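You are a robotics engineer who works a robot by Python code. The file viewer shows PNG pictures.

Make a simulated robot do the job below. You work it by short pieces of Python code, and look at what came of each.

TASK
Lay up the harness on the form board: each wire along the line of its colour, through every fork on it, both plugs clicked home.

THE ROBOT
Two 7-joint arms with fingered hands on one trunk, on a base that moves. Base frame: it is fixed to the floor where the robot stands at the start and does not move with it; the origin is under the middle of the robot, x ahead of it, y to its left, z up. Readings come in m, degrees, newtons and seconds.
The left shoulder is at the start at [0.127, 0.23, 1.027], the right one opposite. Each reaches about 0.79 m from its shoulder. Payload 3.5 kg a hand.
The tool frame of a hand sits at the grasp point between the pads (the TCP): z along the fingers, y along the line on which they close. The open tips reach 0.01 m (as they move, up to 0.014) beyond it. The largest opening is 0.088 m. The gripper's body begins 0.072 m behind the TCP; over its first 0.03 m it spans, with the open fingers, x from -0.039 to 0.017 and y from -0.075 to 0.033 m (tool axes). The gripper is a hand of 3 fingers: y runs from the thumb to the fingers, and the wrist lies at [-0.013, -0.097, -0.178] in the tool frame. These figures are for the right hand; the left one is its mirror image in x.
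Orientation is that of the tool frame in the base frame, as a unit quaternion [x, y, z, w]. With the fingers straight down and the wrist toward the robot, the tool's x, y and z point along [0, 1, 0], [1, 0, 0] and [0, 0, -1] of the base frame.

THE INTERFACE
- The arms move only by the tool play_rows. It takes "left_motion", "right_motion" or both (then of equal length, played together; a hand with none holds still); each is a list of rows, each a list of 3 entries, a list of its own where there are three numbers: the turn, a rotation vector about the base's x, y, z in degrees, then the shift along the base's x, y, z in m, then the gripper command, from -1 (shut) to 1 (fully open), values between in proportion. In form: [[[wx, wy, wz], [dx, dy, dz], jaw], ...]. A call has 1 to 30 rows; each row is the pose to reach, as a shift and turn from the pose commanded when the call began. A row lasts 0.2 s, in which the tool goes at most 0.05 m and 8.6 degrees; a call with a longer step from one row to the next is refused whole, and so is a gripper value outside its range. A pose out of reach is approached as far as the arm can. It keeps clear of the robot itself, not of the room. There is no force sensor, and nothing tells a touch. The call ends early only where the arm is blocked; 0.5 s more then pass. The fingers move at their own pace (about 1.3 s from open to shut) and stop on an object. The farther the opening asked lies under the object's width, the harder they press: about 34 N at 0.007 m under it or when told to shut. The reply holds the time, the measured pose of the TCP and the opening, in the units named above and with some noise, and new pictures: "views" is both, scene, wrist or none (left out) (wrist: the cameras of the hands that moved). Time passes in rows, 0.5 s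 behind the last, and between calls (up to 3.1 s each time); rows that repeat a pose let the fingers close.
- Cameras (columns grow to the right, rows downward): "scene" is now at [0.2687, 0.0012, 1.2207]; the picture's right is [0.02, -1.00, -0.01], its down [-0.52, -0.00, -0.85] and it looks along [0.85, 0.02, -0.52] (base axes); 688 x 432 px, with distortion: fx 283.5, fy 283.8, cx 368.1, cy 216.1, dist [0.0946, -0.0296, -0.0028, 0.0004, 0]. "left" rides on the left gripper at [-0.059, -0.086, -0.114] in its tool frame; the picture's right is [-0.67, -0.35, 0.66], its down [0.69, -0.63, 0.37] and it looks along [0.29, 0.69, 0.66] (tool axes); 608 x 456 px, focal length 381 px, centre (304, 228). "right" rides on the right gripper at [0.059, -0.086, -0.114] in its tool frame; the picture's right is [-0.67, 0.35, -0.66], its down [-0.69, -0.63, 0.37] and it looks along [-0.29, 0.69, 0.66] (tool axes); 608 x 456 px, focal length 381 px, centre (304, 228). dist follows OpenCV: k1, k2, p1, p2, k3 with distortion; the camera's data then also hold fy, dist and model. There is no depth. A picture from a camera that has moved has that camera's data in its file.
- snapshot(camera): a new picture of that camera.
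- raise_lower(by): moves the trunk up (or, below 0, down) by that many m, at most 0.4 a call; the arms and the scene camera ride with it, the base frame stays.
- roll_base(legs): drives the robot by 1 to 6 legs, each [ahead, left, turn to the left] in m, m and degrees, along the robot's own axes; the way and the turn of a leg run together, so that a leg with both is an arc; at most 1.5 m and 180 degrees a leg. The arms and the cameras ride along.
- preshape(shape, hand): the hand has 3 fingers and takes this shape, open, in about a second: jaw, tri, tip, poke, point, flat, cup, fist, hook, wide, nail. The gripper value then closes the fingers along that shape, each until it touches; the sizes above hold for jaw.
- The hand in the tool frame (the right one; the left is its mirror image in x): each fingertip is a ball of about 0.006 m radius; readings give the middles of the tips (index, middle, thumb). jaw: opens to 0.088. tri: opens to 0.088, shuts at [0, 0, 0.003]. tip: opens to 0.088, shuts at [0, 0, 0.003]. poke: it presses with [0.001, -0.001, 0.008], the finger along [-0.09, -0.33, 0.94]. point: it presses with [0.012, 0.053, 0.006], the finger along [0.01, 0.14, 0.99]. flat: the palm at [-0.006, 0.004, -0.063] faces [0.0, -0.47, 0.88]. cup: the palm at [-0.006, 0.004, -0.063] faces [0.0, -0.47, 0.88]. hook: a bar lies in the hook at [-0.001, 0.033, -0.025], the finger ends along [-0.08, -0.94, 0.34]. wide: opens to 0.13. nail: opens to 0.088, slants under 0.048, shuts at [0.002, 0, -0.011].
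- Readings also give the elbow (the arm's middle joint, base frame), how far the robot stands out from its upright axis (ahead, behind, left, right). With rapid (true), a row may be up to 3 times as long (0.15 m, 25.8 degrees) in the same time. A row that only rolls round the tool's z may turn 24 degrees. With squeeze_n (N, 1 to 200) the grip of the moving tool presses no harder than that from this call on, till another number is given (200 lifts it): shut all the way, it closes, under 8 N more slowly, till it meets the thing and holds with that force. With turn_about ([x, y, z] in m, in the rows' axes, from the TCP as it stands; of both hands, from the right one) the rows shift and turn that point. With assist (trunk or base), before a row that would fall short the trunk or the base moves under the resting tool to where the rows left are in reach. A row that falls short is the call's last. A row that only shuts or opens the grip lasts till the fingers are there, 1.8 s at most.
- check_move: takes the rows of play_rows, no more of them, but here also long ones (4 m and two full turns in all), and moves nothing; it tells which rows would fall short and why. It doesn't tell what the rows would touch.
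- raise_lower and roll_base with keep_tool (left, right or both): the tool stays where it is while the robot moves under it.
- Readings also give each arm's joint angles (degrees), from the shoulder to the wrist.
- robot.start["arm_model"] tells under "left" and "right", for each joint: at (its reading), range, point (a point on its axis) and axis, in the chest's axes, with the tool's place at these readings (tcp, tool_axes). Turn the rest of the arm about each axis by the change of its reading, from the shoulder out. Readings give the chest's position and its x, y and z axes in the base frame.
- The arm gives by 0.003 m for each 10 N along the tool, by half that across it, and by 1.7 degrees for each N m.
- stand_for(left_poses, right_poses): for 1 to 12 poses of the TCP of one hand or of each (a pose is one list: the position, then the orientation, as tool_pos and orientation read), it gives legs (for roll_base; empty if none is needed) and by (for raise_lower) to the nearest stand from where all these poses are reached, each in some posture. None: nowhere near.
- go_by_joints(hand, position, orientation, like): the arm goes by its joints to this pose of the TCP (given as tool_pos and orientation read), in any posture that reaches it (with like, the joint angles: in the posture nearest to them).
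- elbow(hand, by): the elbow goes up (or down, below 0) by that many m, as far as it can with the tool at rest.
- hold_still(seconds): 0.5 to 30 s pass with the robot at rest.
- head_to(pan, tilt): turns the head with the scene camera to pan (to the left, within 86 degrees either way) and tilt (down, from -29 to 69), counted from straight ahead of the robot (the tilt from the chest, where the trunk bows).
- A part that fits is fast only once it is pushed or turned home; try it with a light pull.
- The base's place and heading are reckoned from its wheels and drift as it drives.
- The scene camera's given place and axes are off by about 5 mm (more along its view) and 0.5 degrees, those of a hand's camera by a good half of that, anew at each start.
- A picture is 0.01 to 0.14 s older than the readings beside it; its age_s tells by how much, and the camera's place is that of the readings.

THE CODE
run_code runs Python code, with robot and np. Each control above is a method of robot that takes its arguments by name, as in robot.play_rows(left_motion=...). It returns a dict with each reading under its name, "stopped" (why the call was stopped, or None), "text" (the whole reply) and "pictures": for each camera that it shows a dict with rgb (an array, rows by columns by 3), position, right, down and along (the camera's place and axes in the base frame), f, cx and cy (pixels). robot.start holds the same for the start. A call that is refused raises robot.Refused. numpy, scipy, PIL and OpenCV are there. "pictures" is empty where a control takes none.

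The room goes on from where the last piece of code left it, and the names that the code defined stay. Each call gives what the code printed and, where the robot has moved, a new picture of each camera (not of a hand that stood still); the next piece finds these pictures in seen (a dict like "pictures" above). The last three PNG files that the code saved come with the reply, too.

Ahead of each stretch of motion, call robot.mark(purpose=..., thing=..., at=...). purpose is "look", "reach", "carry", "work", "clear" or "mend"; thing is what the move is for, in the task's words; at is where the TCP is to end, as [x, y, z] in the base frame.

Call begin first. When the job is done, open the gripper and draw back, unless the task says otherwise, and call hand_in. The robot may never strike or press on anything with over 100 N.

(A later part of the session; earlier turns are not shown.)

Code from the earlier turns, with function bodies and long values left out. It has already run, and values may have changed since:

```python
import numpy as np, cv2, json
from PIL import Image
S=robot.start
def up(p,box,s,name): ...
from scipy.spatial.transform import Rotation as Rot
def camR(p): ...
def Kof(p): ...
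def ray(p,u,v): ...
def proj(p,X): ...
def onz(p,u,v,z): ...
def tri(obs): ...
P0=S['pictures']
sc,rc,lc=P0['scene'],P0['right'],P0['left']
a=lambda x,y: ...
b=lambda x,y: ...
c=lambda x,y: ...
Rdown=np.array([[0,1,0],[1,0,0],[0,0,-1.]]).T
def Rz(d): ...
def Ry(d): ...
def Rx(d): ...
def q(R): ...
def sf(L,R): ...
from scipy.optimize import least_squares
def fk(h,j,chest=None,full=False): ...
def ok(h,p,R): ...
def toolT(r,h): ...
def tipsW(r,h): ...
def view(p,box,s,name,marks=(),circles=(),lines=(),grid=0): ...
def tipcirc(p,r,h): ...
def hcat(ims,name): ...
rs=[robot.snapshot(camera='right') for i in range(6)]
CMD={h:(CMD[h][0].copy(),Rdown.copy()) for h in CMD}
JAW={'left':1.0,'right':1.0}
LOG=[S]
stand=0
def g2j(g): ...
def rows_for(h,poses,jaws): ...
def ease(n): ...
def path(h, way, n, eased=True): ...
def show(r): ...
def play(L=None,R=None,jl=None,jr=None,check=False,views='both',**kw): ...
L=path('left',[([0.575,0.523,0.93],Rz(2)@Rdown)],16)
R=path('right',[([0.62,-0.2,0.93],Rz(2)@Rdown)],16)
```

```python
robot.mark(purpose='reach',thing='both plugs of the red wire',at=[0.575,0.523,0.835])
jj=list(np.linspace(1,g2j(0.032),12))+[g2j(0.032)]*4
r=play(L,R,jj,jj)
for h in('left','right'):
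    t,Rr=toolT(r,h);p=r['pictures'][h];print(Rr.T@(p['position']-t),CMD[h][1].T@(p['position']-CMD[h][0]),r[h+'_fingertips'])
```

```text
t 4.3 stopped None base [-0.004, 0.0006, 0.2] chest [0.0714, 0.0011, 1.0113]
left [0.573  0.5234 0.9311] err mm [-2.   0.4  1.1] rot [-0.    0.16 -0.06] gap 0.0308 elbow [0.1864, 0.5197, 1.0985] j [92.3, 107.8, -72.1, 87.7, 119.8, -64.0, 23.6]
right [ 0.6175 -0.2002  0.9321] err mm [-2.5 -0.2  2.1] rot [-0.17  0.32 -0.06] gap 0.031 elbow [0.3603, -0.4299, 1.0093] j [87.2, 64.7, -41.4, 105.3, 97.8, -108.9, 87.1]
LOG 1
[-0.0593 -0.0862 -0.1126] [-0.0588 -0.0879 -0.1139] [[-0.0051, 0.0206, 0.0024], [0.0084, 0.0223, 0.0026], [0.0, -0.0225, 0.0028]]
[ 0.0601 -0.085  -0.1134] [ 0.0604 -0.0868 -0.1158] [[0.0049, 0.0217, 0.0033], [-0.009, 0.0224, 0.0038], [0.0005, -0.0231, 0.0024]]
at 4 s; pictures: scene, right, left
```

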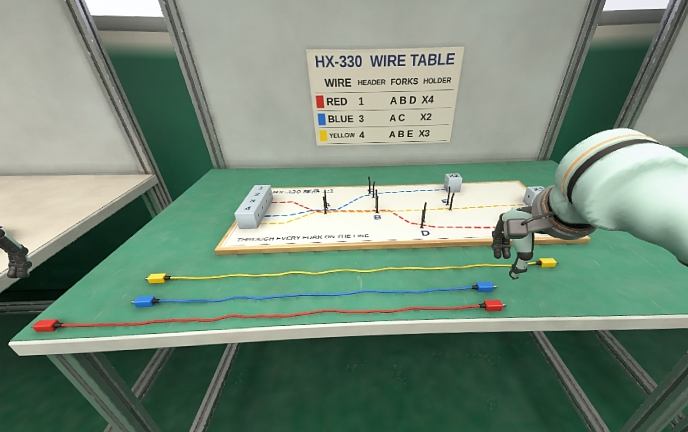

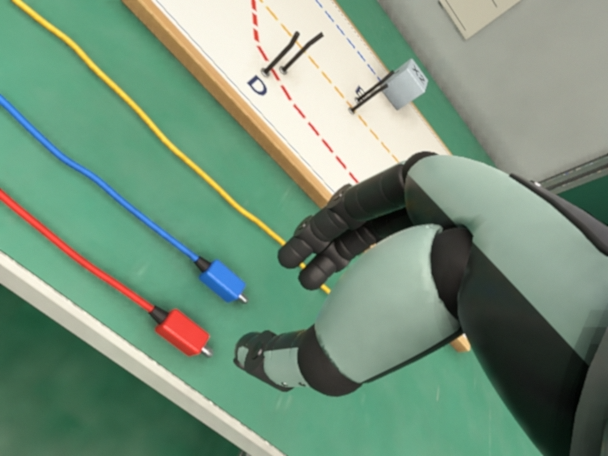

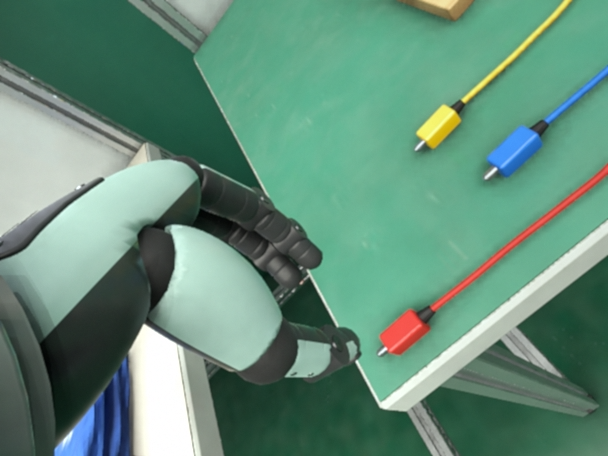

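```python
P1=LOG[1]['pictures']
hcat([view(P1['right'],(140,245,260,365),8,None),view(P1['right'],(240,20,340,100),6,None)],'a.png')
hcat([view(P1['left'],(365,285,455,375),8,None),view(P1['left'],(405,85,560,195),6,None)],'b.png')
hcat([view(P1['right'],(335,45,445,125),8,None),view(P1['right'],(260,225,350,305),8,None,circles=tipcirc(P1['right'],LOG[1],'right'))],'c.png')
```

```text
at 4 s; pictures: a.png, b.png, c.png
```

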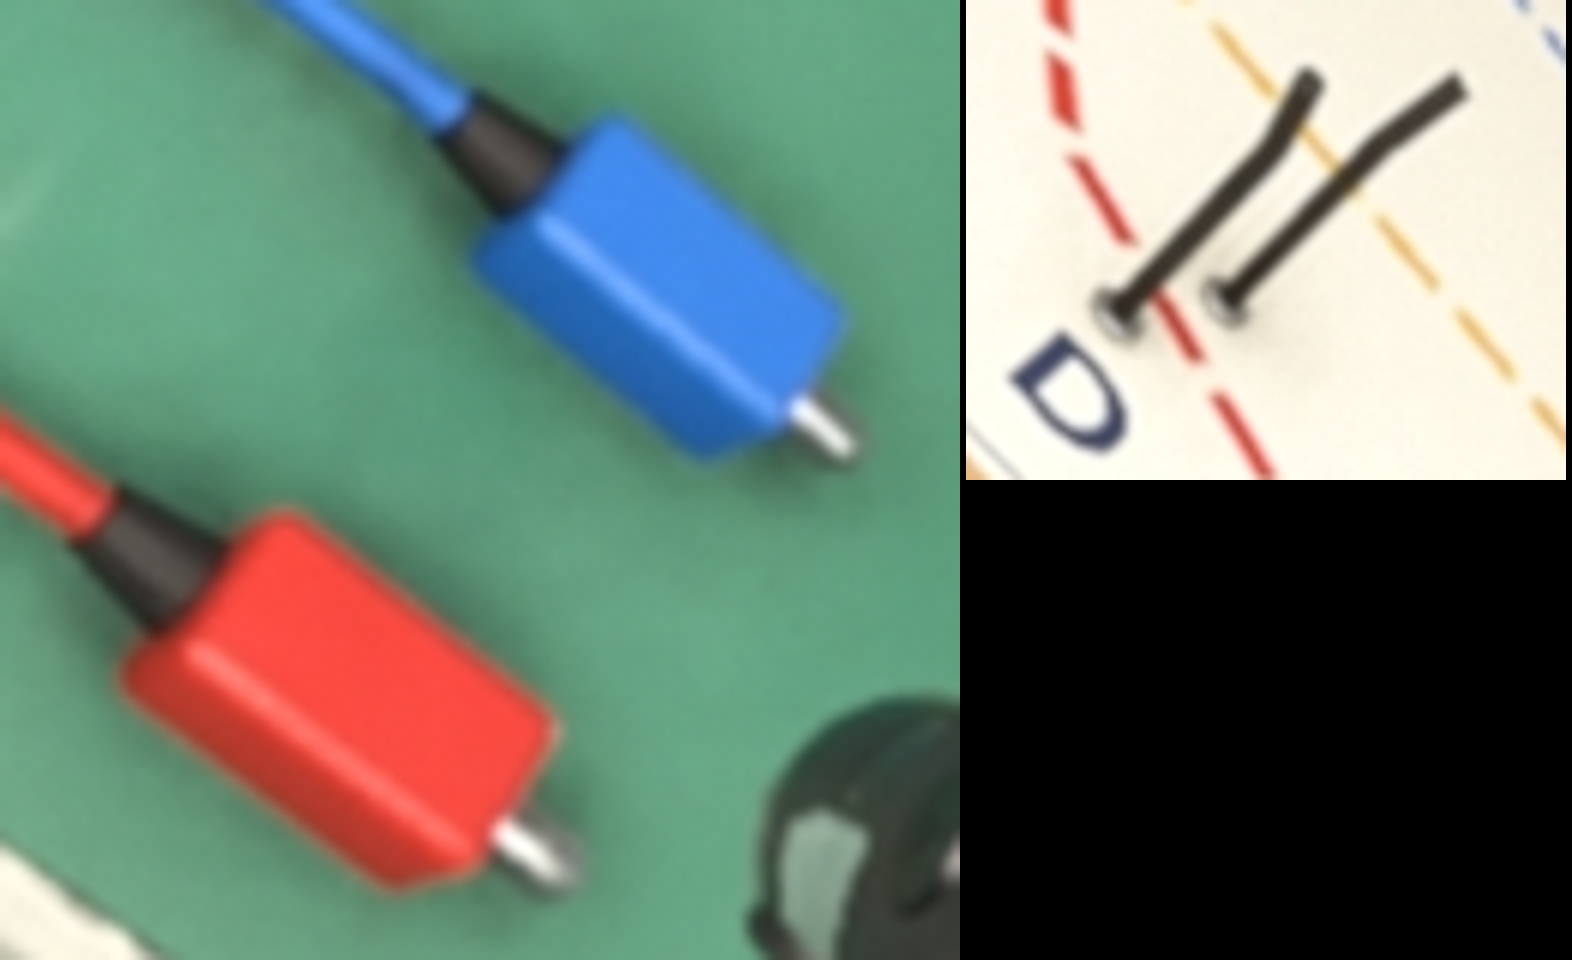

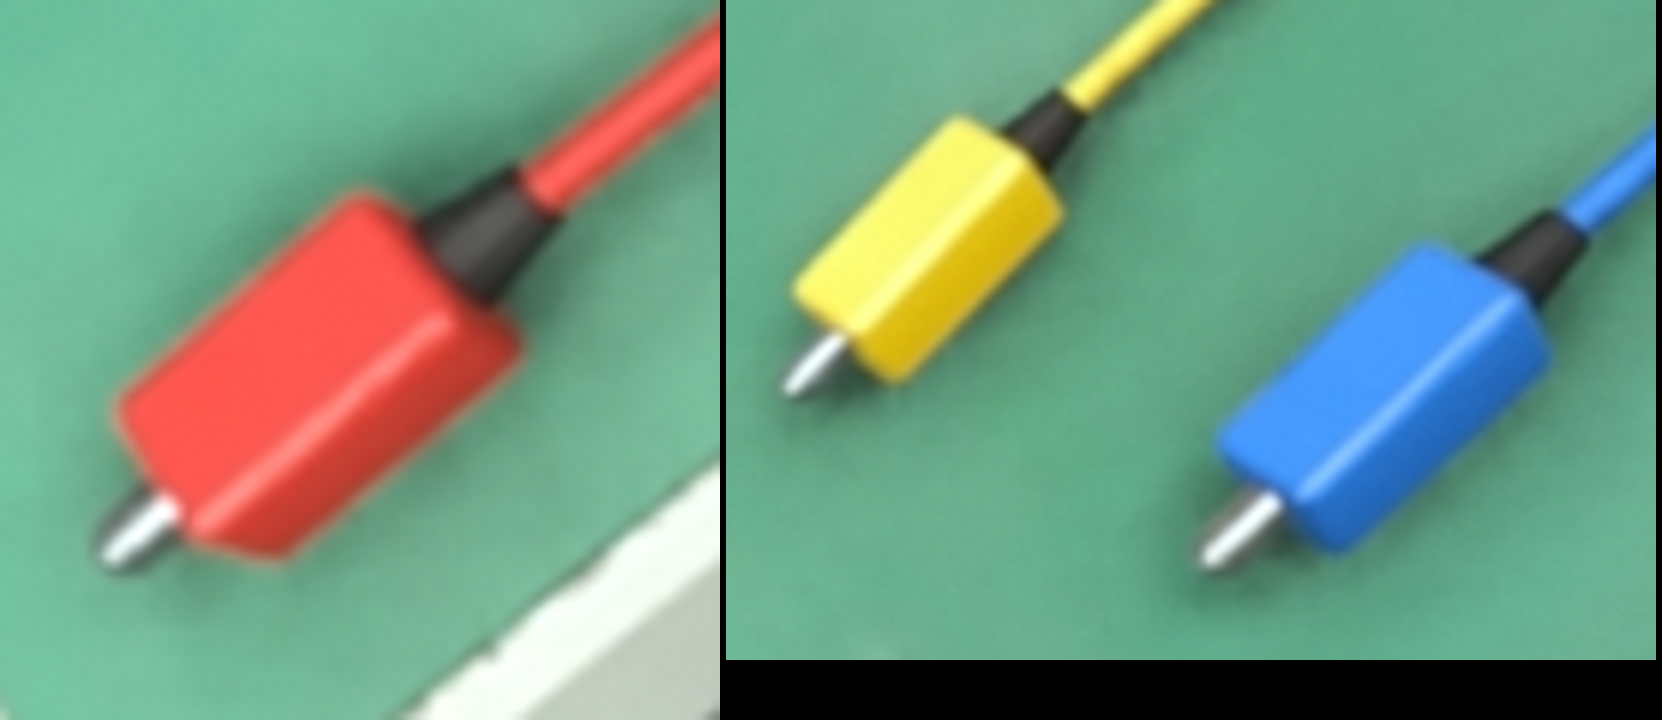

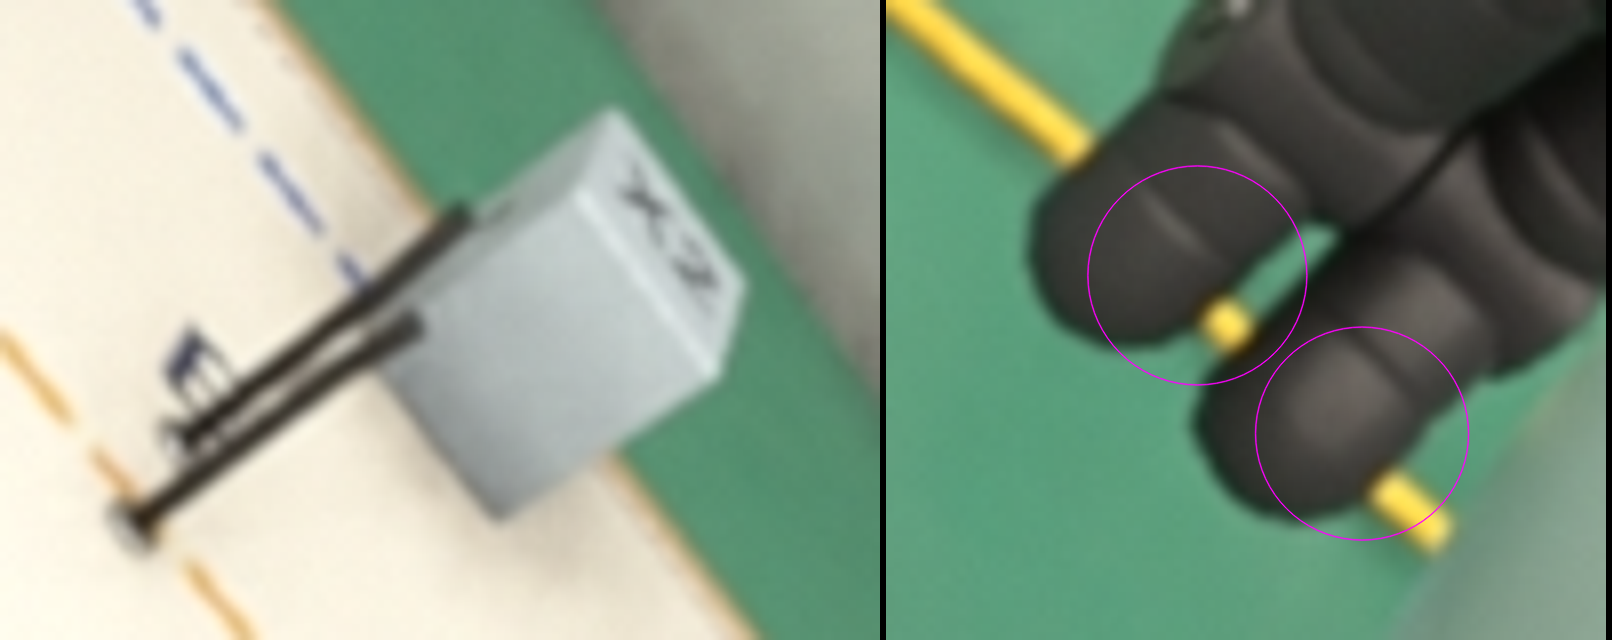

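```python
from scipy import ndimage as ndi
def chan(rgb,col):
    f=rgb.astype(float);r_,g_,b_=f[...,0],f[...,1],f[...,2]
    return {'r':r_-g_,'b':b_-g_,'y':r_-b_}[col]
ANG=np.radians(np.arange(0,360,15));NRM=np.c_[np.cos(ANG),np.sin(ANG)]
def silh(p,col,uv,rad,s=6,ret=False):
    x0,y0=max(0,int(uv[0]-rad)),max(0,int(uv[1]-rad));x1,y1=int(uv[0]+rad)+1,int(uv[1]+rad)+1
    c=chan(p['rgb'][y0:y1,x0:x1],col);c=cv2.resize(c,None,fx=s,fy=s,interpolation=cv2.INTER_CUBIC)
    cy,cx=int((uv[1]-y0+.5)*s),int((uv[0]-x0+.5)*s)
    fg=np.median(c[max(0,cy-2*s):cy+2*s,max(0,cx-2*s):cx+2*s]);bg=np.percentile(c,40)
    m=c>(fg+bg)/2;lab,n=ndi.label(m)
    if lab[cy,cx]==0: raise ValueError('no blob')
    ys,xs=np.nonzero(lab==lab[cy,cx]);P=np.c_[(xs+.5)/s-.5+x0,(ys+.5)/s-.5+y0]
    if ret: return P
    return (P@NRM.T).max(0)
CAL={c:np.zeros(6) for c in('scene','left','right')}
SOFF={0:np.zeros(3)}
def corr(p,cam,st=None,cal=None,soff=None):
    # corrected camera; with st: in the frame of stand 0
    d=(cal or CAL)[cam];Rm=camR(p);pp=dict(p)
    pos=p['position']+Rm.T@d[:3];Rn=Rot.from_rotvec(d[3:]).as_matrix()@Rm
    if st is not None:
        o=(soff or SOFF)[st];Z=Rz(np.degrees(o[2]));pos=Z@pos+[o[0],o[1],0];Rn=Rn@Z.T
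    pp['position']=pos;pp['right'],pp['down'],pp['along']=Rn;return pp
SG=np.array([[i,j,k] for i in(-1,1) for j in(-1,1) for k in(-1,1)],float)
def boxsup(p,c,R,dims,r):
    C=c+(SG*(np.array(dims)/2-r))@R.T;uv=proj(p,C);rr=p['f']*r/((C-p['position'])@p['along'])
    return (uv@NRM.T+rr[:,None]).max(0)
OBS=[];TIP=[];SIL=[]
def ob(name,li,cam,u,v,sg=0.5): OBS.append((name,li,cam,u,v,sg))
def zz(x0,y0,s,ox=0): return lambda x,y:(x0+(x-ox+.5)/s-.5,y0+(y+.5)/s-.5)
a_=zz(200,150,4);b_=zz(60,0,4);c_=zz(200,0,4)
for n,xy in {'Dn':(886,302),'Df':(893,280),'Dft':(901,205),'En':(1001,233),'Ef':(990,210),'Ent':(1013,167),'Eft':(995,141),'Bn':(707,243),'An':(499,247),'Cn':(692,183),'Cf':(676,168),'Cnt':(694,121),'Cft':(674,101),'Aft':(498,156),'Bft':(704,153),'bFR':(1560,345),'bBR':(1275,117)}.items(): ob(n,0,'scene',*a_(*xy))
for n,xy in {'Dn':(417,226),'Df':(476,220),'Dft':(549,127),'Dnt':(463,128),'En':(702,327),'Eft':(803,219),'bFR':(1020,950),'bBR':(1183,570),'X2nrb':(882,332),'X2frt':(965,246),'X2flt':(910,183)}.items(): ob(n,0,'right',*b_(*xy))
for n,xy in {'Dn':(946,231),'Df':(921,191),'Dft':(853,87),'Bn':(648,384),'An':(431,629),'Cn':(543,326),'Cf':(503,325),'Cnt':(485,254),'Cft':(432,258),'Aft':(326,539),'Bft':(542,283)}.items(): ob(n,0,'left',*c_(*xy))
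f=zz(240,20,6,966)
for n,xy in {'Dn':(1118,315),'Df':(1225,302),'Dnt':(1313,76),'Dft':(1461,85)}.items(): ob(n,1,'right',*f(*xy))
f=zz(335,45,8)
for n,xy in {'En':(133,528),'Ef':(180,443),'Ent':(418,322),'Eft':(468,212),'X2nrb':(500,522),'X2frt':(747,283),'X2flt':(614,104)}.items(): ob(n,1,'right',*f(*xy))
TIP+=[(0,'right','right',0,311.6,216.4),(0,'right','right',1,330.5,237.4),(0,'left','left',0,289.2,217.1),(0,'left','left',1,271.1,236.9),(0,'scene','left',0,279.2,164.9),(0,'scene','left',1,263.8,165.8)]
f=zz(260,225,8,886);TIP+=[(1,'right','right',0,*f(1125,252)),(1,'right','right',1,*f(1290,425))]
PL={'rL':[0.575,0.523,0],'rR':[0.621,-0.2,0],'bL':[0.623,0.403,0],'bR':[0.661,-0.2,0],'yL':[0.682,0.422,0],'yR':[0.735,-0.35,0]}
def addsil(n,li,cam,uv,rad):
    SIL.append((n,li,cam,silh(LOG[li]['pictures'][cam],n[0],uv,rad)))
for li,d in((0,0),(1,1.5)):
    for n,uv in {'rL':(43,324),'rR':(492,303),'bL':(143,300),'bR':(484,286),'yL':(155,276),'yR':(548,261)}.items(): addsil(n,li,'scene',(uv[0]+d*.7,uv[1]+d),20)
for n,uv in {'rR':(99,187),'bR':(125,168),'yR':(238,215)}.items(): addsil(n,0,'right',uv,25)
for n,uv in {'rR':(182,332),'bR':(223,280)}.items(): addsil(n,1,'right',uv,42)
for n,uv in {'rL':(404,332),'bL':(515,151),'yL':(438,126)}.items(): addsil(n,1,'left',uv,42)
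ONB={'Dn','Df','En','Ef','Bn','Bf','An','Af','Cn','Cf'}
G={'zt':0.822,'zb':0.836,'W':0.016,'L':0.028,'H':0.014,'r':0.001,'ztop':0.888}
PT={}
POFF={}
def BA(verbose=True):
    global CAL,SOFF,G,PL,PT
    names=sorted({o[0] for o in OBS})
    for n in names:
        if n not in PT:
            oo=[(corr(LOG[o[1]]['pictures'][o[2]],o[2],LOG[o[1]]['stand']),o[3],o[4]) for o in OBS if o[0]==n]
            PT[n]=tri(oo)[0] if len({(o[1],o[2]) for o in OBS if o[0]==n})>1 else onz(*oo[0],0.86)
    cams=list(CAL);sts=[s for s in SOFF if s!=0];gk=list(G);pk=list(PL)
    vk=sorted({(o[1],o[2]) for o in OBS}|{(o[1],o[2]) for o in SIL})
    x0=np.concatenate([CAL[c] for c in cams]+[SOFF[s] for s in sts]+[[G[k] for k in gk]]+[PL[k] for k in pk]+[PT[n] for n in names])
    def unpack(x):
        i=0;cal={};so={0:np.zeros(3)}
        for c in cams: cal[c]=x[i:i+6];i+=6
        for s in sts: so[s]=x[i:i+3];i+=3
        g=dict(zip(gk,x[i:i+len(gk)]));i+=len(gk);pl={};pt={}
        for k in pk: pl[k]=x[i:i+3];i+=3
        for n in names: pt[n]=x[i:i+3];i+=3
        return cal,so,g,pl,pt
    def res(x,lab=False):
        cal,so,g,pl,pt=unpack(x);out=[];labs=[]
        V={k:corr(LOG[k[0]]['pictures'][k[1]],k[1],LOG[k[0]]['stand'],cal,so) for k in vk}
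        for k in vk:
            oo=[o for o in OBS if (o[1],o[2])==k]
            if oo:
                uv=np.atleast_2d(proj(V[k],[pt[o[0]] for o in oo]))
                for o,w in zip(oo,uv): out.append((w-o[3:5])/o[5]);labs.append(o[:3])
        for li,cam,h,i,u,v in TIP:
            p=corr(LOG[li]['pictures'][cam],cam,None,cal);X=tipsW(LOG[li],h)[i]
            out.append((proj(p,X)-[u,v])/(p['f']*0.0012/np.linalg.norm(X-p['position'])));labs.append(('tip',li,cam,i))
        for n,li,cam,hs in SIL:
            e=boxsup(V[(li,cam)],np.array([pl[n][0],pl[n][1],g['zt']+g['H']/2]),Rz(np.degrees(pl[n][2])),(g['W'],g['L'],g['H']),g['r'])-hs
            out.append(e/0.8);labs.append(('sil',n,li,cam))
        for c in cams:
            k=1 if c=='scene' else 0.6
            out.append(cal[c]/np.r_[[0.004*k]*2,0.007*k,[0.006*k]*3]);labs.append(('prior',c))
        for s in sts: out.append(so[s]/[0.03,0.03,0.03]);labs.append(('stand',s))
        for n in names:
            if n in ONB: out.append([(pt[n][2]-g['zb']-0.0005)/0.0004]);labs.append(('onb',n))
            elif len(n)==3 and n[0] in 'ABCDE' and n[2]=='t': out.append([(pt[n][2]-g['ztop'])/0.0004]);labs.append(('top',n))
            else: out.append((pt[n]-PT[n])/0.3);labs.append(('weak',n))
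        out.append([(g['r']-0.001)/0.001]);labs.append('r')
        if lab: return list(zip(labs,out))
        return np.concatenate(out)
    sol=least_squares(res,x0,x_scale=0.001,loss='soft_l1',f_scale=1.5,max_nfev=25)
    CAL,SOFF,G,PL,PT=unpack(sol.x)
    sd=unpack(np.sqrt(np.diag(np.linalg.pinv(sol.jac.T@sol.jac))))
    if verbose:
        print('cost',sol.cost,'n',len(sol.fun))
        for c in cams: print(c,CAL[c][:3]*1000,np.degrees(CAL[c][3:]),'sd',np.round(sd[0][c][:3]*1000,1))
        print({s:SOFF[s] for s in sts})
        print({k:(round(float(G[k]),4),round(float(sd[2][k]),4)) for k in G})
        for k in PL: print(k,PL[k][:2],round(np.degrees(PL[k][2]),1),sd[3][k])
        print([(l,np.round(np.abs(e).max(),1)) for l,e in res(sol.x,True) if np.abs(e).max()>1.6])
BA()
for n in PT: print(n,PT[n])
```

```text
cost 186.71327592050307 n 646
scene [-3.3367 -0.2314 -0.5734] [-0.3976 -0.1357 -0.245 ] sd [1.2 1.2 1.5]
left [ 1.7994 -0.6629 -6.5524] [-0.2377  0.6432 -0.3964] sd [1.2 1.  2.3]
right [ 2.7638 -0.4278  3.5915] [ 0.351  -0.0581  0.0273] sd [0.6 0.6 2.1]
{}
{'zt': (0.8206, 0.0016), 'zb': (0.829, 0.0024), 'W': (0.0153, 0.0004), 'L': (0.0285, 0.0003), 'H': (0.0139, 0.0005), 'r': (0.0032, 0.0004), 'ztop': (0.885, 0.002)}
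rL [0.5853 0.5342] 0.2 [0.0019 0.0012 0.017 ]
rR [ 0.6269 -0.202 ] 0.3 [0.0016 0.0008 0.0167]
bL [0.6331 0.4134] 0.2 [0.0018 0.0009 0.0196]
bR [ 0.6709 -0.2027] 0.2 [0.0016 0.0008 0.02  ]
yL [0.6915 0.4298] 0.1 [0.0019 0.0009 0.0275]
yR [ 0.7427 -0.3509] 0.0 [0.0017 0.0011 0.0402]
[(('Dn', 0, 'left'), np.float64(1.8)), (('Df', 0, 'left'), np.float64(1.7)), (('Dft', 0, 'left'), np.float64(2.6)), (('Cf', 0, 'left'), np.float64(4.3)), (('Dn', 0, 'right'), np.float64(2.6)), (('Df', 0, 'right'), np.float64(2.4)), (('Dft', 0, 'right'), np.float64(1.7)), (('Dn', 0, 'scene'), np.float64(1.7)), (('Ef', 0, 'scene'), np.float64(3.3)), (('An', 0, 'scene'), np.float64(2.4)), (('Cn', 0, 'scene'), np.float64(2.6)), (('Cf', 0, 'scene'), np.float64(5.6)), (('Aft', 0, 'scene'), np.float64(2.9)), (('Ef', 1, 'right'), np.float64(1.9)), (('Ent', 1, 'right'), np.float64(2.3)), (('tip', 0, 'left', 0), np.float64(1.7)), (('tip', 0, 'scene', 1), np.float64(1.8)), (('sil', 'rL', 0, 'scene'), np.float64(2.6)), (('sil', 'bL', 0, 'scene'), np.float64(1.6)), (('sil', 'rL', 1, 'scene'), np.float64(2.1)), (('sil', 'yR', 1, 'scene'), np.float64(2.0)), (('sil', 'rR', 1, 'right'), np.float64(2.2)), (('sil', 'bR', 1, 'right'), np.float64(2.0)), (('sil', 'rL', 1, 'left'), np.float64(2.4)), (('sil', 'yL', 1, 'left'), np.float64(2.0)), (('prior', 'left'), np.float64(3.1)), (('prior', 'right'), np.float64(1.7)), (('onb', 'Ef'), np.float64(10.3)), ('r', np.float64(2.2))]
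Aft [0.9816 0.143  0.8848]
An [0.9503 0.142  0.8294]
Bft [ 0.9806 -0.0006  0.8849]
Bn [ 0.9507 -0.0018  0.8295]
Cf [1.0872 0.0218 0.829 ]
Cft [1.072  0.0221 0.8849]
Cn [1.0499 0.0089 0.8291]
Cnt [1.0355 0.0057 0.8849]
Df [ 0.8981 -0.1208  0.8296]
Dft [ 0.8996 -0.1229  0.8849]
Dn [ 0.8701 -0.1124  0.8296]
Dnt [ 0.8602 -0.1103  0.8852]
Ef [ 0.9782 -0.2011  0.8337]
Eft [ 0.9905 -0.2015  0.8851]
En [ 0.9591 -0.2041  0.8297]
Ent [ 0.9478 -0.2035  0.8855]
X2flt [ 1.093  -0.2156  0.8795]
X2frt [ 1.0932 -0.2539  0.8805]
X2nrb [ 1.0552 -0.2558  0.8365]
bBR [ 1.1322 -0.4589  0.8368]
bFR [ 0.8174 -0.4752  0.8382]
at 4 s; pictures: none, as the robot has not moved
```

```python
OBS=[o for o in OBS if o[0] not in('Cf',)]
ONB0=set(ONB);ONB=set()
BA();BA()
for n in PT: print(n,PT[n])
```

```text
code11:100: RuntimeWarning: invalid value encountered in sqrt
  sd=unpack(np.sqrt(np.diag(np.linalg.pinv(sol.jac.T@sol.jac))))
cost 80.61998475530844 n 655
scene [-2.1626 -2.1792 -1.161 ] [-0.2017 -0.0582 -0.1373] sd [1.1 1.1 1.3]
left [ 0.6684 -1.3318 -8.2455] [0.0852 0.0053 0.1451] sd [1.  0.9 2. ]
right [2.8846 0.2109 0.7938] [ 0.2047 -0.1839  0.3036] sd [0.5 0.6 1.9]
{}
{'zt': (0.8221, 0.0014), 'zb': (-5.4891, nan), 'W': (0.0153, 0.0004), 'L': (0.0287, 0.0003), 'H': (0.0139, 0.0005), 'r': (0.0034, 0.0004), 'ztop': (0.889, 0.0017)}
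rL [0.5822 0.5316] 2.7 [0.0016 0.001  0.0154]
rR [ 0.6256 -0.2023] 4.1 [0.0014 0.0007 0.0142]
bL [0.6308 0.4115] 3.0 [0.0015 0.0008 0.0177]
bR [ 0.6696 -0.2029] 4.1 [0.0014 0.0007 0.0173]
yL [0.6887 0.4281] 4.5 [0.0016 0.0007 0.0272]
yR [ 0.7422 -0.351 ] 3.9 [0.0016 0.001  0.0374]
[(('sil', 'rL', 0, 'scene'), np.float64(2.7)), (('sil', 'rL', 1, 'scene'), np.float64(2.2)), (('sil', 'yR', 1, 'scene'), np.float64(2.0)), (('sil', 'rR', 1, 'right'), np.float64(2.7)), (('sil', 'bR', 1, 'right'), np.float64(2.4)), (('sil', 'rL', 1, 'left'), np.float64(2.6)), (('prior', 'left'), np.float64(2.0)), ('r', np.float64(2.4))]
cost 80.61007698842502 n 655
scene [-2.1609 -2.1776 -1.1637] [-0.2019 -0.058  -0.1373] sd [1.1 1.1 1.3]
left [ 0.6678 -1.3321 -8.2493] [0.0854 0.0051 0.1454] sd [1.  0.9 2. ]
right [2.8846 0.2112 0.7894] [ 0.2046 -0.184   0.3037] sd [0.5 0.6 1.9]
{}
{'zt': (0.8221, 0.0014), 'zb': (2.8713, nan), 'W': (0.0153, 0.0004), 'L': (0.0287, 0.0003), 'H': (0.0139, 0.0005), 'r': (0.0034, 0.0004), 'ztop': (0.889, 0.0017)}
rL [0.5822 0.5316] 2.7 [0.0016 0.001  0.0154]
rR [ 0.6256 -0.2023] 4.1 [0.0014 0.0007 0.0142]
bL [0.6308 0.4115] 3.0 [0.0015 0.0008 0.0177]
bR [ 0.6696 -0.2029] 4.1 [0.0014 0.0007 0.0173]
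yL [0.6887 0.4281] 4.5 [0.0016 0.0007 0.0272]
yR [ 0.7422 -0.351 ] 3.9 [0.0016 0.001  0.0374]
[(('sil', 'rL', 0, 'scene'), np.float64(2.7)), (('sil', 'rL', 1, 'scene'), np.float64(2.2)), (('sil', 'yR', 1, 'scene'), np.float64(2.0)), (('sil', 'rR', 1, 'right'), np.float64(2.7)), (('sil', 'bR', 1, 'right'), np.float64(2.4)), (('sil', 'rL', 1, 'left'), np.float64(2.6)), (('prior', 'left'), np.float64(2.0)), ('r', np.float64(2.4))]
Aft [0.9624 0.1394 0.889 ]
An [0.9327 0.1381 0.835 ]
Bft [ 0.9663 -0.0008  0.889 ]
Bn [ 0.9297 -0.0023  0.84  ]
Cft [1.0536 0.0219 0.889 ]
Cn [1.0342 0.0083 0.8317]
Cnt [1.0184 0.0056 0.889 ]
Df [ 0.8883 -0.1206  0.8363]
Dft [ 0.8933 -0.1221  0.8889]
Dn [ 0.861  -0.1124  0.8362]
Dnt [ 0.8551 -0.1099  0.8891]
Ef [ 0.9773 -0.2003  0.8376]
Eft [ 0.986  -0.2     0.8889]
En [ 0.9507 -0.2024  0.8363]
Ent [ 0.9466 -0.2027  0.889 ]
X2flt [ 1.0932 -0.2139  0.8818]
X2frt [ 1.0936 -0.2523  0.8829]
X2nrb [ 1.0561 -0.2546  0.8385]
bBR [ 1.144  -0.4618  0.8329]
bFR [ 0.8225 -0.4785  0.8358]
at 4 s; pictures: none, as the robot has not moved
```

```python
ONB=ONB0;G['zb']=0.836
def campose(r,h):
    # tool pose from the hand camera's given pose
    p=r['pictures'][h];Rt=camR(p).T@CR[h];return p['position']-Rt@CT[h],Rt
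def upd_mount():
    global CT,CR
    CT={};CR={}
    for h in('left','right'):
        rr=[r for r in LOG if h in r['pictures']]
        CT[h]=np.mean([toolT(r,h)[1].T@(r['pictures'][h]['position']-toolT(r,h)[0]) for r in rr],0)
        CR[h]=Rot.from_matrix([camR(r['pictures'][h])@toolT(r,h)[1] for r in rr]).mean().as_matrix()
upd_mount()
def last(h): return [r for r in LOG if h in r['pictures']][-1]
def bias(h):
    t,R=campose(last(h),h);return t-CMD[h][0],R@CMD[h][1].T
def aim(h,p,R):
    b,Rb=bias(h);return np.array(p)-b,Rb.T@R
def grasp_pose(n,dz=0,back=0.005):
    x,y,a=PL[n];sgn=1 if n[1]=='R' else -1
    Z=Rz(np.degrees(a));return np.array([x,y,G['zt']+0.011+dz])+Z@[0,sgn*back,0],Z@Rdown
L=path('left',[aim('left',*grasp_pose('rL',0.025))],5);R=path('right',[aim('right',*grasp_pose('rR',0.025))],5)
r=play(L,R)
upd_mount()
for h in('left','right'): print(campose(r,h)[0],bias(h)[0],r[h+'_fingertips'])
```

```text
t 5.8 stopped None base [-0.004, 0.0006, 0.2] chest [0.0715, 0.0011, 1.0113]
left [0.5817 0.5275 0.8591] err mm [-3.   1.2  1.6] rot [0.06 0.28 0.02] gap 0.0309 elbow [0.1972, 0.5231, 1.0809] j [84.4, 105.0, -75.6, 88.0, 113.8, -49.7, 21.4]
right [ 0.626  -0.1978  0.8592] err mm [-1.3 -0.7  2.6] rot [-0.16  0.28 -0.11] gap 0.031 elbow [0.3532, -0.433, 0.9647] j [77.4, 62.1, -41.7, 106.2, 85.7, -99.1, 81.7]
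LOG 2
[0.5829 0.5269 0.8598] [-0.0019  0.0006  0.0022] [[-0.0051, 0.0206, 0.0024], [0.0084, 0.0223, 0.0026], [0.0, -0.0225, 0.0028]]
[ 0.6252 -0.1975  0.8592] [-0.0021 -0.0004  0.0026] [[0.0049, 0.0217, 0.0033], [-0.009, 0.0224, 0.0038], [0.0005, -0.0231, 0.0024]]
at 6 s; pictures: scene, right, left
```

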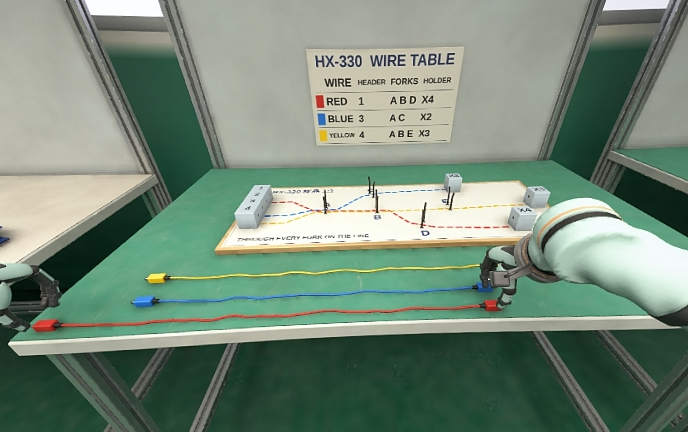

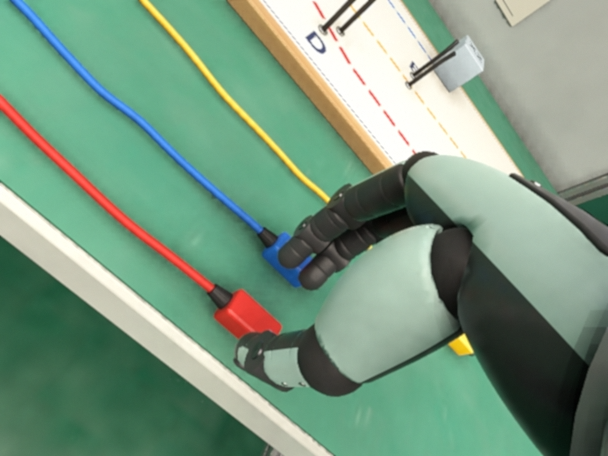

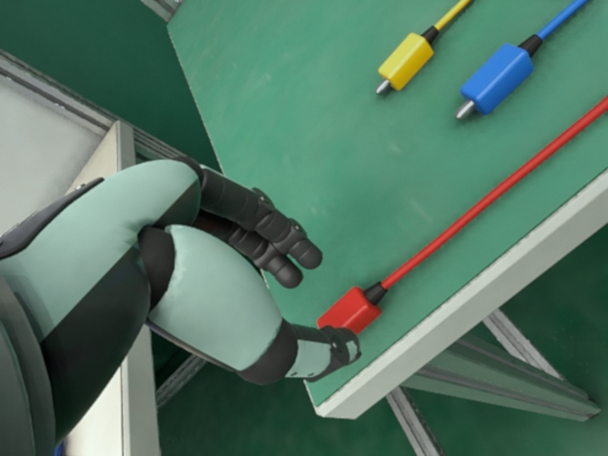

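```python
P2=LOG[2]['pictures']
hcat([view(P2['right'],(290,0,380,70),8,None),view(P2['right'],(395,25,495,105),8,None)],'a.png')
hcat([view(P2['left'],(255,225,395,385),5,None,circles=tipcirc(corr(P2['left'],'left'),LOG[2],'left')),view(P2['right'],(205,225,345,385),5,None,circles=tipcirc(corr(P2['right'],'right'),LOG[2],'right'))],'b.png')
hcat([view(P2['scene'],(0,250,90,345),8,None,circles=tipcirc(corr(P2['scene'],'scene'),LOG[2],'left')),view(P2['scene'],(460,235,550,330),8,None,circles=tipcirc(corr(P2['scene'],'scene'),LOG[2],'right'))],'c.png')
```

```text
at 6 s; pictures: a.png, b.png, c.png
```

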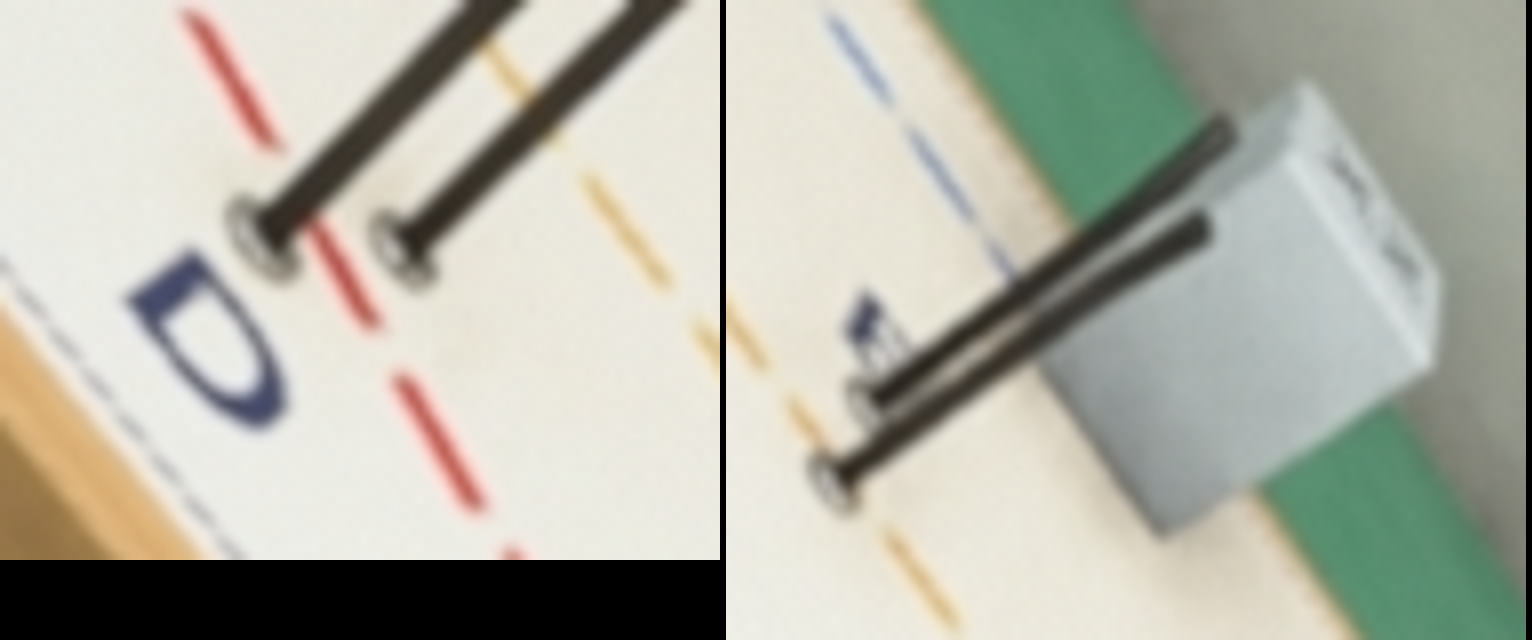

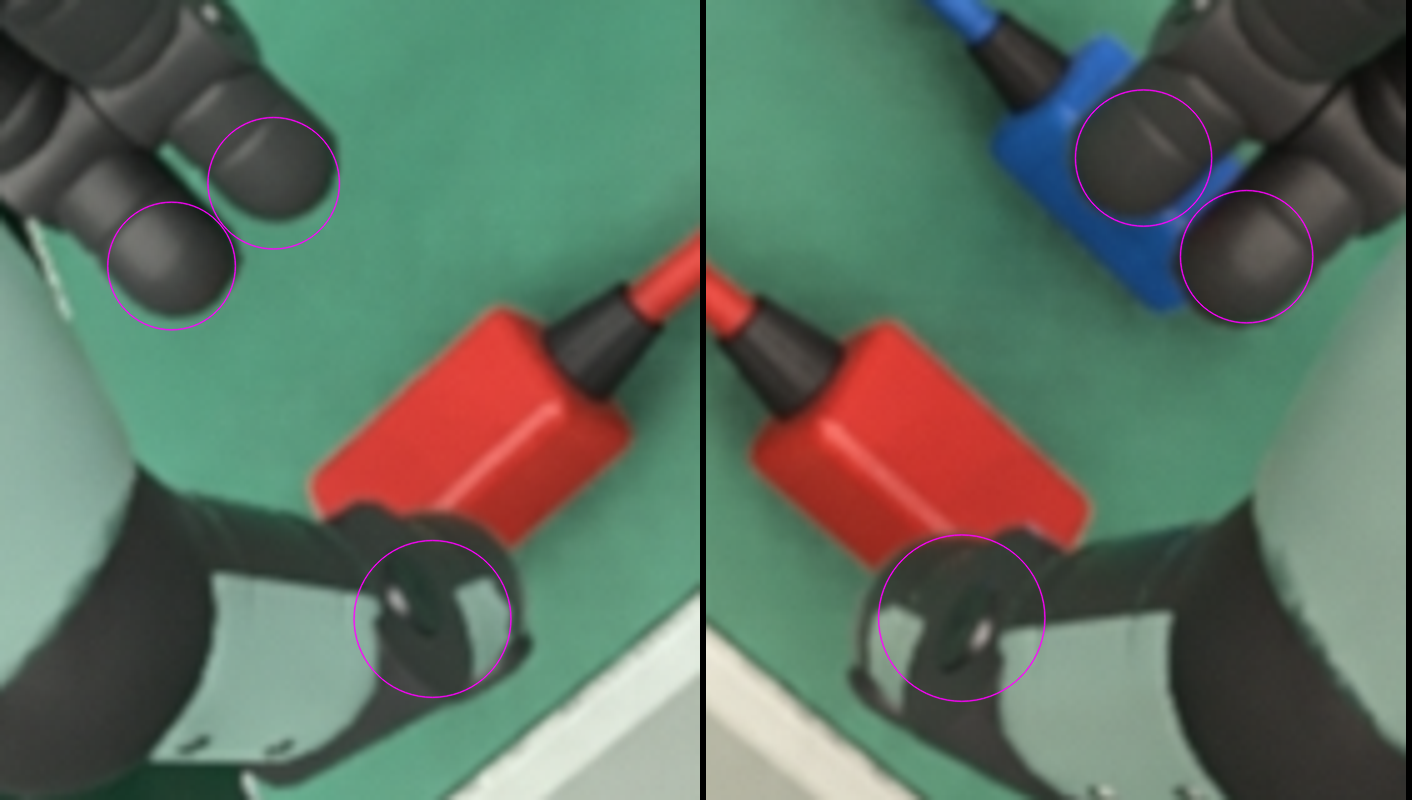

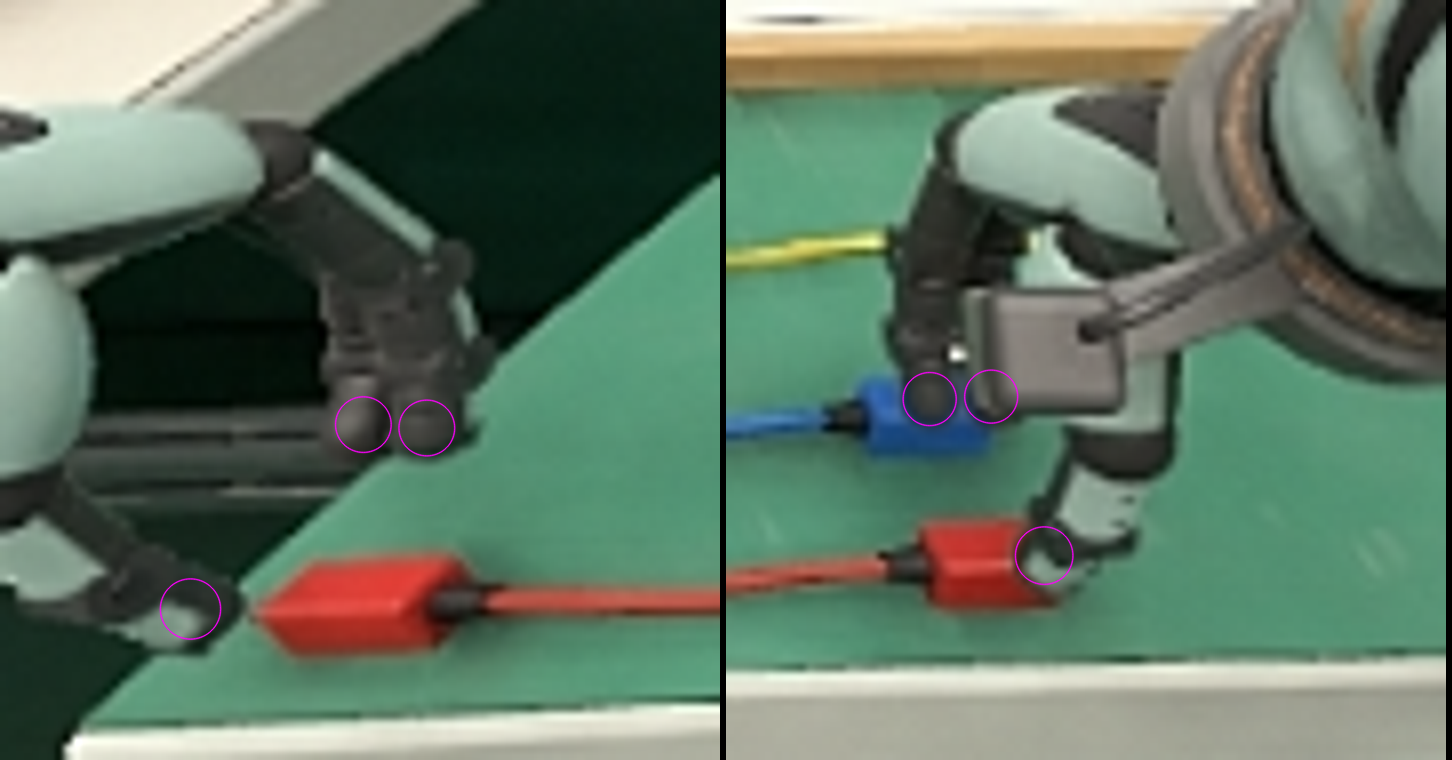

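```python
f=zz(290,0,8)
for n,xy in {'Dn':(262,240),'Df':(404,251)}.items(): ob(n,2,'right',*f(*xy))
f=zz(395,25,8,726)
for n,xy in {'En':(835,483),'Ef':(868,401),'Ent':(1208,223),'Eft':(1231,123),'X2nrb':(1163,541),'X2frt':(1442,272),'X2flt':(1305,80)}.items(): ob(n,2,'right',*f(*xy))
f=zz(255,225,5);TIP+=[(2,'left','left',0,*f(275,160)),(2,'left','left',1,*f(178,255))]
f=zz(460,235,8,726);TIP+=[(2,'scene','right',0,*f(928,398))]
f=zz(0,250,8);TIP+=[(2,'scene','left',0,*f(430,430)),(2,'scene','left',1,*f(357,430))]
def addsil(n,li,cam,uv,rad,rng=None):
    hs=silh(LOG[li]['pictures'][cam],n[0],uv,rad)
    if rng is not None:
        a=(np.degrees(ANG)-rng[0])%360;hs[a>(rng[1]-rng[0])%360+1e-6]=np.nan
    SIL.append((n,li,cam,hs))
addsil('rR',2,'right',(243,310),50,(150,345));addsil('rL',2,'left',(354,308),50,(195,30))
addsil('bL',2,'left',(497,78),55);addsil('yL',2,'left',(406,60),45)
for n,uv in {'rL':(44,326),'bL':(144,301),'yL':(156,278)}.items(): addsil(n,2,'scene',uv,20)
def boxsup(p,c,R,dims,r,b=0,d=0):
    z=(c-p['position'])@p['along'];r=np.sqrt(r*r+(b*z/p['f'])**2)
    C=c+(SG*(np.array(dims)/2-r))@R.T;uv=proj(p,C);rr=p['f']*r/((C-p['position'])@p['along'])
    return (uv@NRM.T+rr[:,None]).max(0)+d
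G.update({'bs':0.0015,'bl':0.0015,'br':0.0015,'ds':0.,'dl':0.,'dr':0.,'r':0.0015})
EXTRA=[]   # more residual functions
VOFF={}
def BA(verbose=True,nfev=60):
    global CAL,SOFF,G,PL,PT,VOFF
    names=sorted({o[0] for o in OBS})
    for n in names:
        if n not in PT:
            oo=[(corr(LOG[o[1]]['pictures'][o[2]],o[2],LOG[o[1]]['stand']),o[3],o[4]) for o in OBS if o[0]==n]
            PT[n]=tri(oo)[0] if len({(o[1],o[2]) for o in OBS if o[0]==n})>1 else onz(*oo[0],0.86)
    cams=list(CAL);sts=[s for s in SOFF if s!=0];gk=list(G);pk=list(PL)
    vk=sorted({(o[1],o[2]) for o in OBS}|{(o[1],o[2]) for o in SIL})
    x0=np.concatenate([CAL[c] for c in cams]+[SOFF[s] for s in sts]+[[G[k] for k in gk]]+[PL[k] for k in pk]+[PT[n] for n in names])
    OV={k:[o for o in OBS if (o[1],o[2])==k] for k in vk}
    def unpack(x):
        i=0;cal={};so={0:np.zeros(3)}
        for c in cams: cal[c]=x[i:i+6];i+=6
        for s in sts: so[s]=x[i:i+3];i+=3
        g=dict(zip(gk,x[i:i+len(gk)]));i+=len(gk);pl={};pt={}
        for k in pk: pl[k]=x[i:i+3];i+=3
        for n in names: pt[n]=x[i:i+3];i+=3
        return cal,so,g,pl,pt
    TW=[tipsW(LOG[li],h)[i] if h not in LOG[li]['pictures'] else campose(LOG[li],h)[0]+campose(LOG[li],h)[1]@np.array(LOG[li][h+'_fingertips'][i]) for li,cam,h,i,u,v in TIP]
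    def res(x,lab=False):
        cal,so,g,pl,pt=unpack(x);out=[];labs=[]
        V={k:corr(LOG[k[0]]['pictures'][k[1]],k[1],LOG[k[0]]['stand'],cal,so) for k in vk}
        for k in vk:
            oo=OV[k]
            if oo:
                uv=np.atleast_2d(proj(V[k],[pt[o[0]] for o in oo]))
                for o,w in zip(oo,uv): out.append((w-o[3:5])/o[5]);labs.append(o[:3])
        for (li,cam,h,i,u,v),X in zip(TIP,TW):
            p=corr(LOG[li]['pictures'][cam],cam,None,cal)
            out.append((proj(p,X)-[u,v])/(p['f']*0.0012/np.linalg.norm(X-p['position'])));labs.append(('tip',li,cam,i))
        for n,li,cam,hs in SIL:
            e=boxsup(V[(li,cam)],np.array([pl[n][0],pl[n][1],g['zt']+g['H']/2]),Rz(np.degrees(pl[n][2])),(g['W'],g['L'],g['H']),g['r'],g['b'+cam[0]]*1000,g['d'+cam[0]]*1000)-hs
            out.append(e[~np.isnan(e)]/0.9);labs.append(('sil',n,li,cam))
        for c in cams:
            k=1 if c=='scene' else 0.6
            out.append(cal[c]/np.r_[[0.003*k]*2,0.006*k,[0.005*k]*3]);labs.append(('prior',c))
            out.append([(g['b'+c[0]]-0.0015)/0.001,g['d'+c[0]]/0.0003]);labs.append(('blur',c))
        for s in sts: out.append(so[s]/[0.03,0.03,0.03]);labs.append(('stand',s))
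        for n in names:
            if n in ONB: out.append([(pt[n][2]-g['zb']-0.0005)/0.0004]);labs.append(('onb',n))
            elif len(n)==3 and n[0] in 'ABCDE' and n[2]=='t': out.append([(pt[n][2]-g['ztop'])/0.0004]);labs.append(('top',n))
            else: out.append((pt[n]-PT[n])/0.3);labs.append(('weak',n))
        out.append([(g['r']-0.001)/0.001]);labs.append('r')
        for fn in EXTRA:
            for l,e in fn(cal,so,g,pl,pt,V): out.append(e);labs.append(l)
        if lab: return list(zip(labs,out))
        return np.concatenate(out)
    sol=least_squares(res,x0,x_scale='jac',loss='soft_l1',f_scale=1.5,max_nfev=nfev,ftol=1e-5)
    CAL,SOFF,G,PL,PT=unpack(sol.x)
    sd=unpack(np.sqrt(np.abs(np.diag(np.linalg.pinv(sol.jac.T@sol.jac)))))
    global SD;SD=sd
    if verbose:
        print('cost',sol.cost,'n',len(sol.fun),'nfev',sol.nfev)
        for c in cams: print(c,CAL[c][:3]*1000,np.degrees(CAL[c][3:]),'sd',np.round(sd[0][c][:3]*1000,1))
        print({s:SOFF[s] for s in sts})
        print({k:(round(float(G[k]),4),round(float(sd[2][k]),4)) for k in G})
        for k in PL: print(k,PL[k][:2],round(np.degrees(PL[k][2]),1),sd[3][k])
        print([(l,float(np.round(np.abs(e).max(),1))) for l,e in res(sol.x,True) if np.abs(e).max()>1.8])
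BA()
for h,n in(('left','rL'),('right','rR')): print(grasp_pose(n)[0],campose(LOG[2],h)[0])
```

```text
cost 153.06666337654656 n 823 nfev 12
scene [-4.0002 -1.3981 -1.3456] [-0.3845 -0.203  -0.2086] sd [1.  1.  0.7]
left [ 1.2748 -0.4288 -4.6439] [-0.2272  0.0113  0.426 ] sd [0.6 0.6 1.1]
right [ 3.9522 -0.7731 -0.7054] [ 0.2963 -0.0521  0.0684] sd [0.5 0.5 1.3]
{}
{'zt': (0.8241, 0.0008), 'zb': (0.8381, 0.0011), 'W': (0.014, 0.0005), 'L': (0.0277, 0.0004), 'H': (0.0129, 0.0005), 'r': (0.002, 0.0005), 'ztop': (0.8915, 0.0011), 'bs': (0.0015, 0.0002), 'bl': (0.001, 0.0009), 'br': (0.0006, 0.0008), 'ds': (0.0004, 0.0002), 'dl': (0.0002, 0.0002), 'dr': (0.0001, 0.0002)}
rL [0.5833 0.5304] 4.7 [0.0008 0.0009 0.0147]
rR [ 0.625  -0.2013] 2.9 [0.0009 0.0006 0.0123]
bL [0.6321 0.4119] 4.5 [0.0007 0.0007 0.015 ]
bR [ 0.6691 -0.2021] 3.4 [0.001  0.0006 0.0185]
yL [0.6895 0.4283] 5.0 [0.0008 0.0006 0.0212]
yR [ 0.7411 -0.3501] 2.5 [0.0012 0.0008 0.0425]
[(('Dn', 0, 'left'), 2.0), (('tip', 2, 'scene', 1), 2.1), (('sil', 'rL', 0, 'scene'), 2.5), (('sil', 'rL', 1, 'scene'), 2.1), (('sil', 'rR', 1, 'right'), 2.2), (('sil', 'bR', 1, 'right'), 1.9), (('sil', 'rL', 1, 'left'), 2.1), (('sil', 'bL', 1, 'left'), 2.2), (('sil', 'yL', 1, 'left'), 2.1), (('sil', 'rR', 2, 'right'), 2.5), (('sil', 'rL', 2, 'left'), 2.1), (('sil', 'bL', 2, 'left'), 2.2), (('sil', 'rL', 2, 'scene'), 2.2), (('prior', 'left'), 2.5), (('prior', 'right'), 2.2)]
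[0.5837 0.5255 0.8351] [0.5829 0.5269 0.8598]
[ 0.6248 -0.1963  0.8351] [ 0.6252 -0.1975  0.8592]
at 6 s; pictures: none, as the robot has not moved
```

```python
ED=[(i,j) for i in range(8) for j in range(i) if np.abs(SG[i]-SG[j]).sum()==2]
def cam(li,c,world=True): return corr(LOG[li]['pictures'][c],c,LOG[li]['stand'] if world else None)
def boxlines(p,c,R,dims):
    uv=proj(p,c+(SG*np.array(dims)/2)@R.T);return [(uv[i],uv[j]) for i,j in ED]
def plugview(n,li,c,rad=40,s=7):
    p=cam(li,c);C=np.array([*PL[n][:2],G['zt']+G['H']/2]);u,v=proj(p,C)
    return view(p,(u-rad,v-rad,u+rad,v+rad),s,None,lines=boxlines(p,C,Rz(np.degrees(PL[n][2])),(G['W'],G['L'],G['H'])))
hcat([plugview('rR',1,'right'),plugview('rL',1,'left'),plugview('bL',2,'left',48,5.8)],'a.png')
hcat([plugview('rR',2,'right',45,6),plugview('rL',2,'left',45,6),plugview('rL',2,'scene',22,12)],'b.png')
for n,li,c,hs in SIL[-5:-2]+SIL[-10:-7]:
    p=cam(li,c);print(n,li,c,np.round(boxsup(p,np.array([*PL[n][:2],G['zt']+G['H']/2]),Rz(np.degrees(PL[n][2])),(G['W'],G['L'],G['H']),G['r'],G['b'+c[0]]*1000,G['d'+c[0]]*1000)-hs,1))
```

```text
bL 2 left [ 0.6  0.6  0.6  0.3  0.9  0.7  0.6  0.1 -0.2  2.  -0.3 -0.5 -0.5 -0.7 -0.7 -0.5 -0.3 -0.4 -0.4 -0.7 -1.1 -0.9 -0.8  0.3]
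yL 2 left [ 0.3  0.2  0.1  0.3  0.3  0.1  0.1 -0.3 -0.6  0.7 -0.1 -0.3 -0.5 -0.6 -0.7 -0.6 -0.5 -0.4 -0.4 -0.4 -0.8 -0.4 -0.3  0.1]
rL 2 scene [ 1.3  1.9  1.5  0.1  0.   0.1  0.3  0.3  0.3  0.1 -0.2 -0.4 -0.3 -0.3 -0.1  0.2  0.4  0.4  0.1 -0.  -0.3 -0.6 -0.4  0.4]
rL 1 left [ 0.1 -0.2 -0.3 -0.4  0.8  1.2  1.7  1.1  0.9  0.6  0.8  1.2  1.2  0.9  0.7  0.4  1.   1.   0.9  0.7  1.   1.9  0.3  0.3]
bL 1 left [-0.1 -0.5 -1.  -1.6 -1.1 -1.1 -1.1 -1.2 -1.2  0.1 -0.7 -0.4  0.   0.3  0.7  0.9  1.9  2.   1.9  1.6  0.6  0.3 -0.1  0.4]
yL 1 left [-0.6 -1.1 -1.5 -1.6 -1.6 -1.7 -1.8 -1.8 -1.9 -0.7 -1.  -0.6 -0.2  0.1  0.3  0.9  1.3  1.3  1.4  1.  -0.  -0.  -0.1 -0.2]
at 6 s; pictures: a.png, b.png
```

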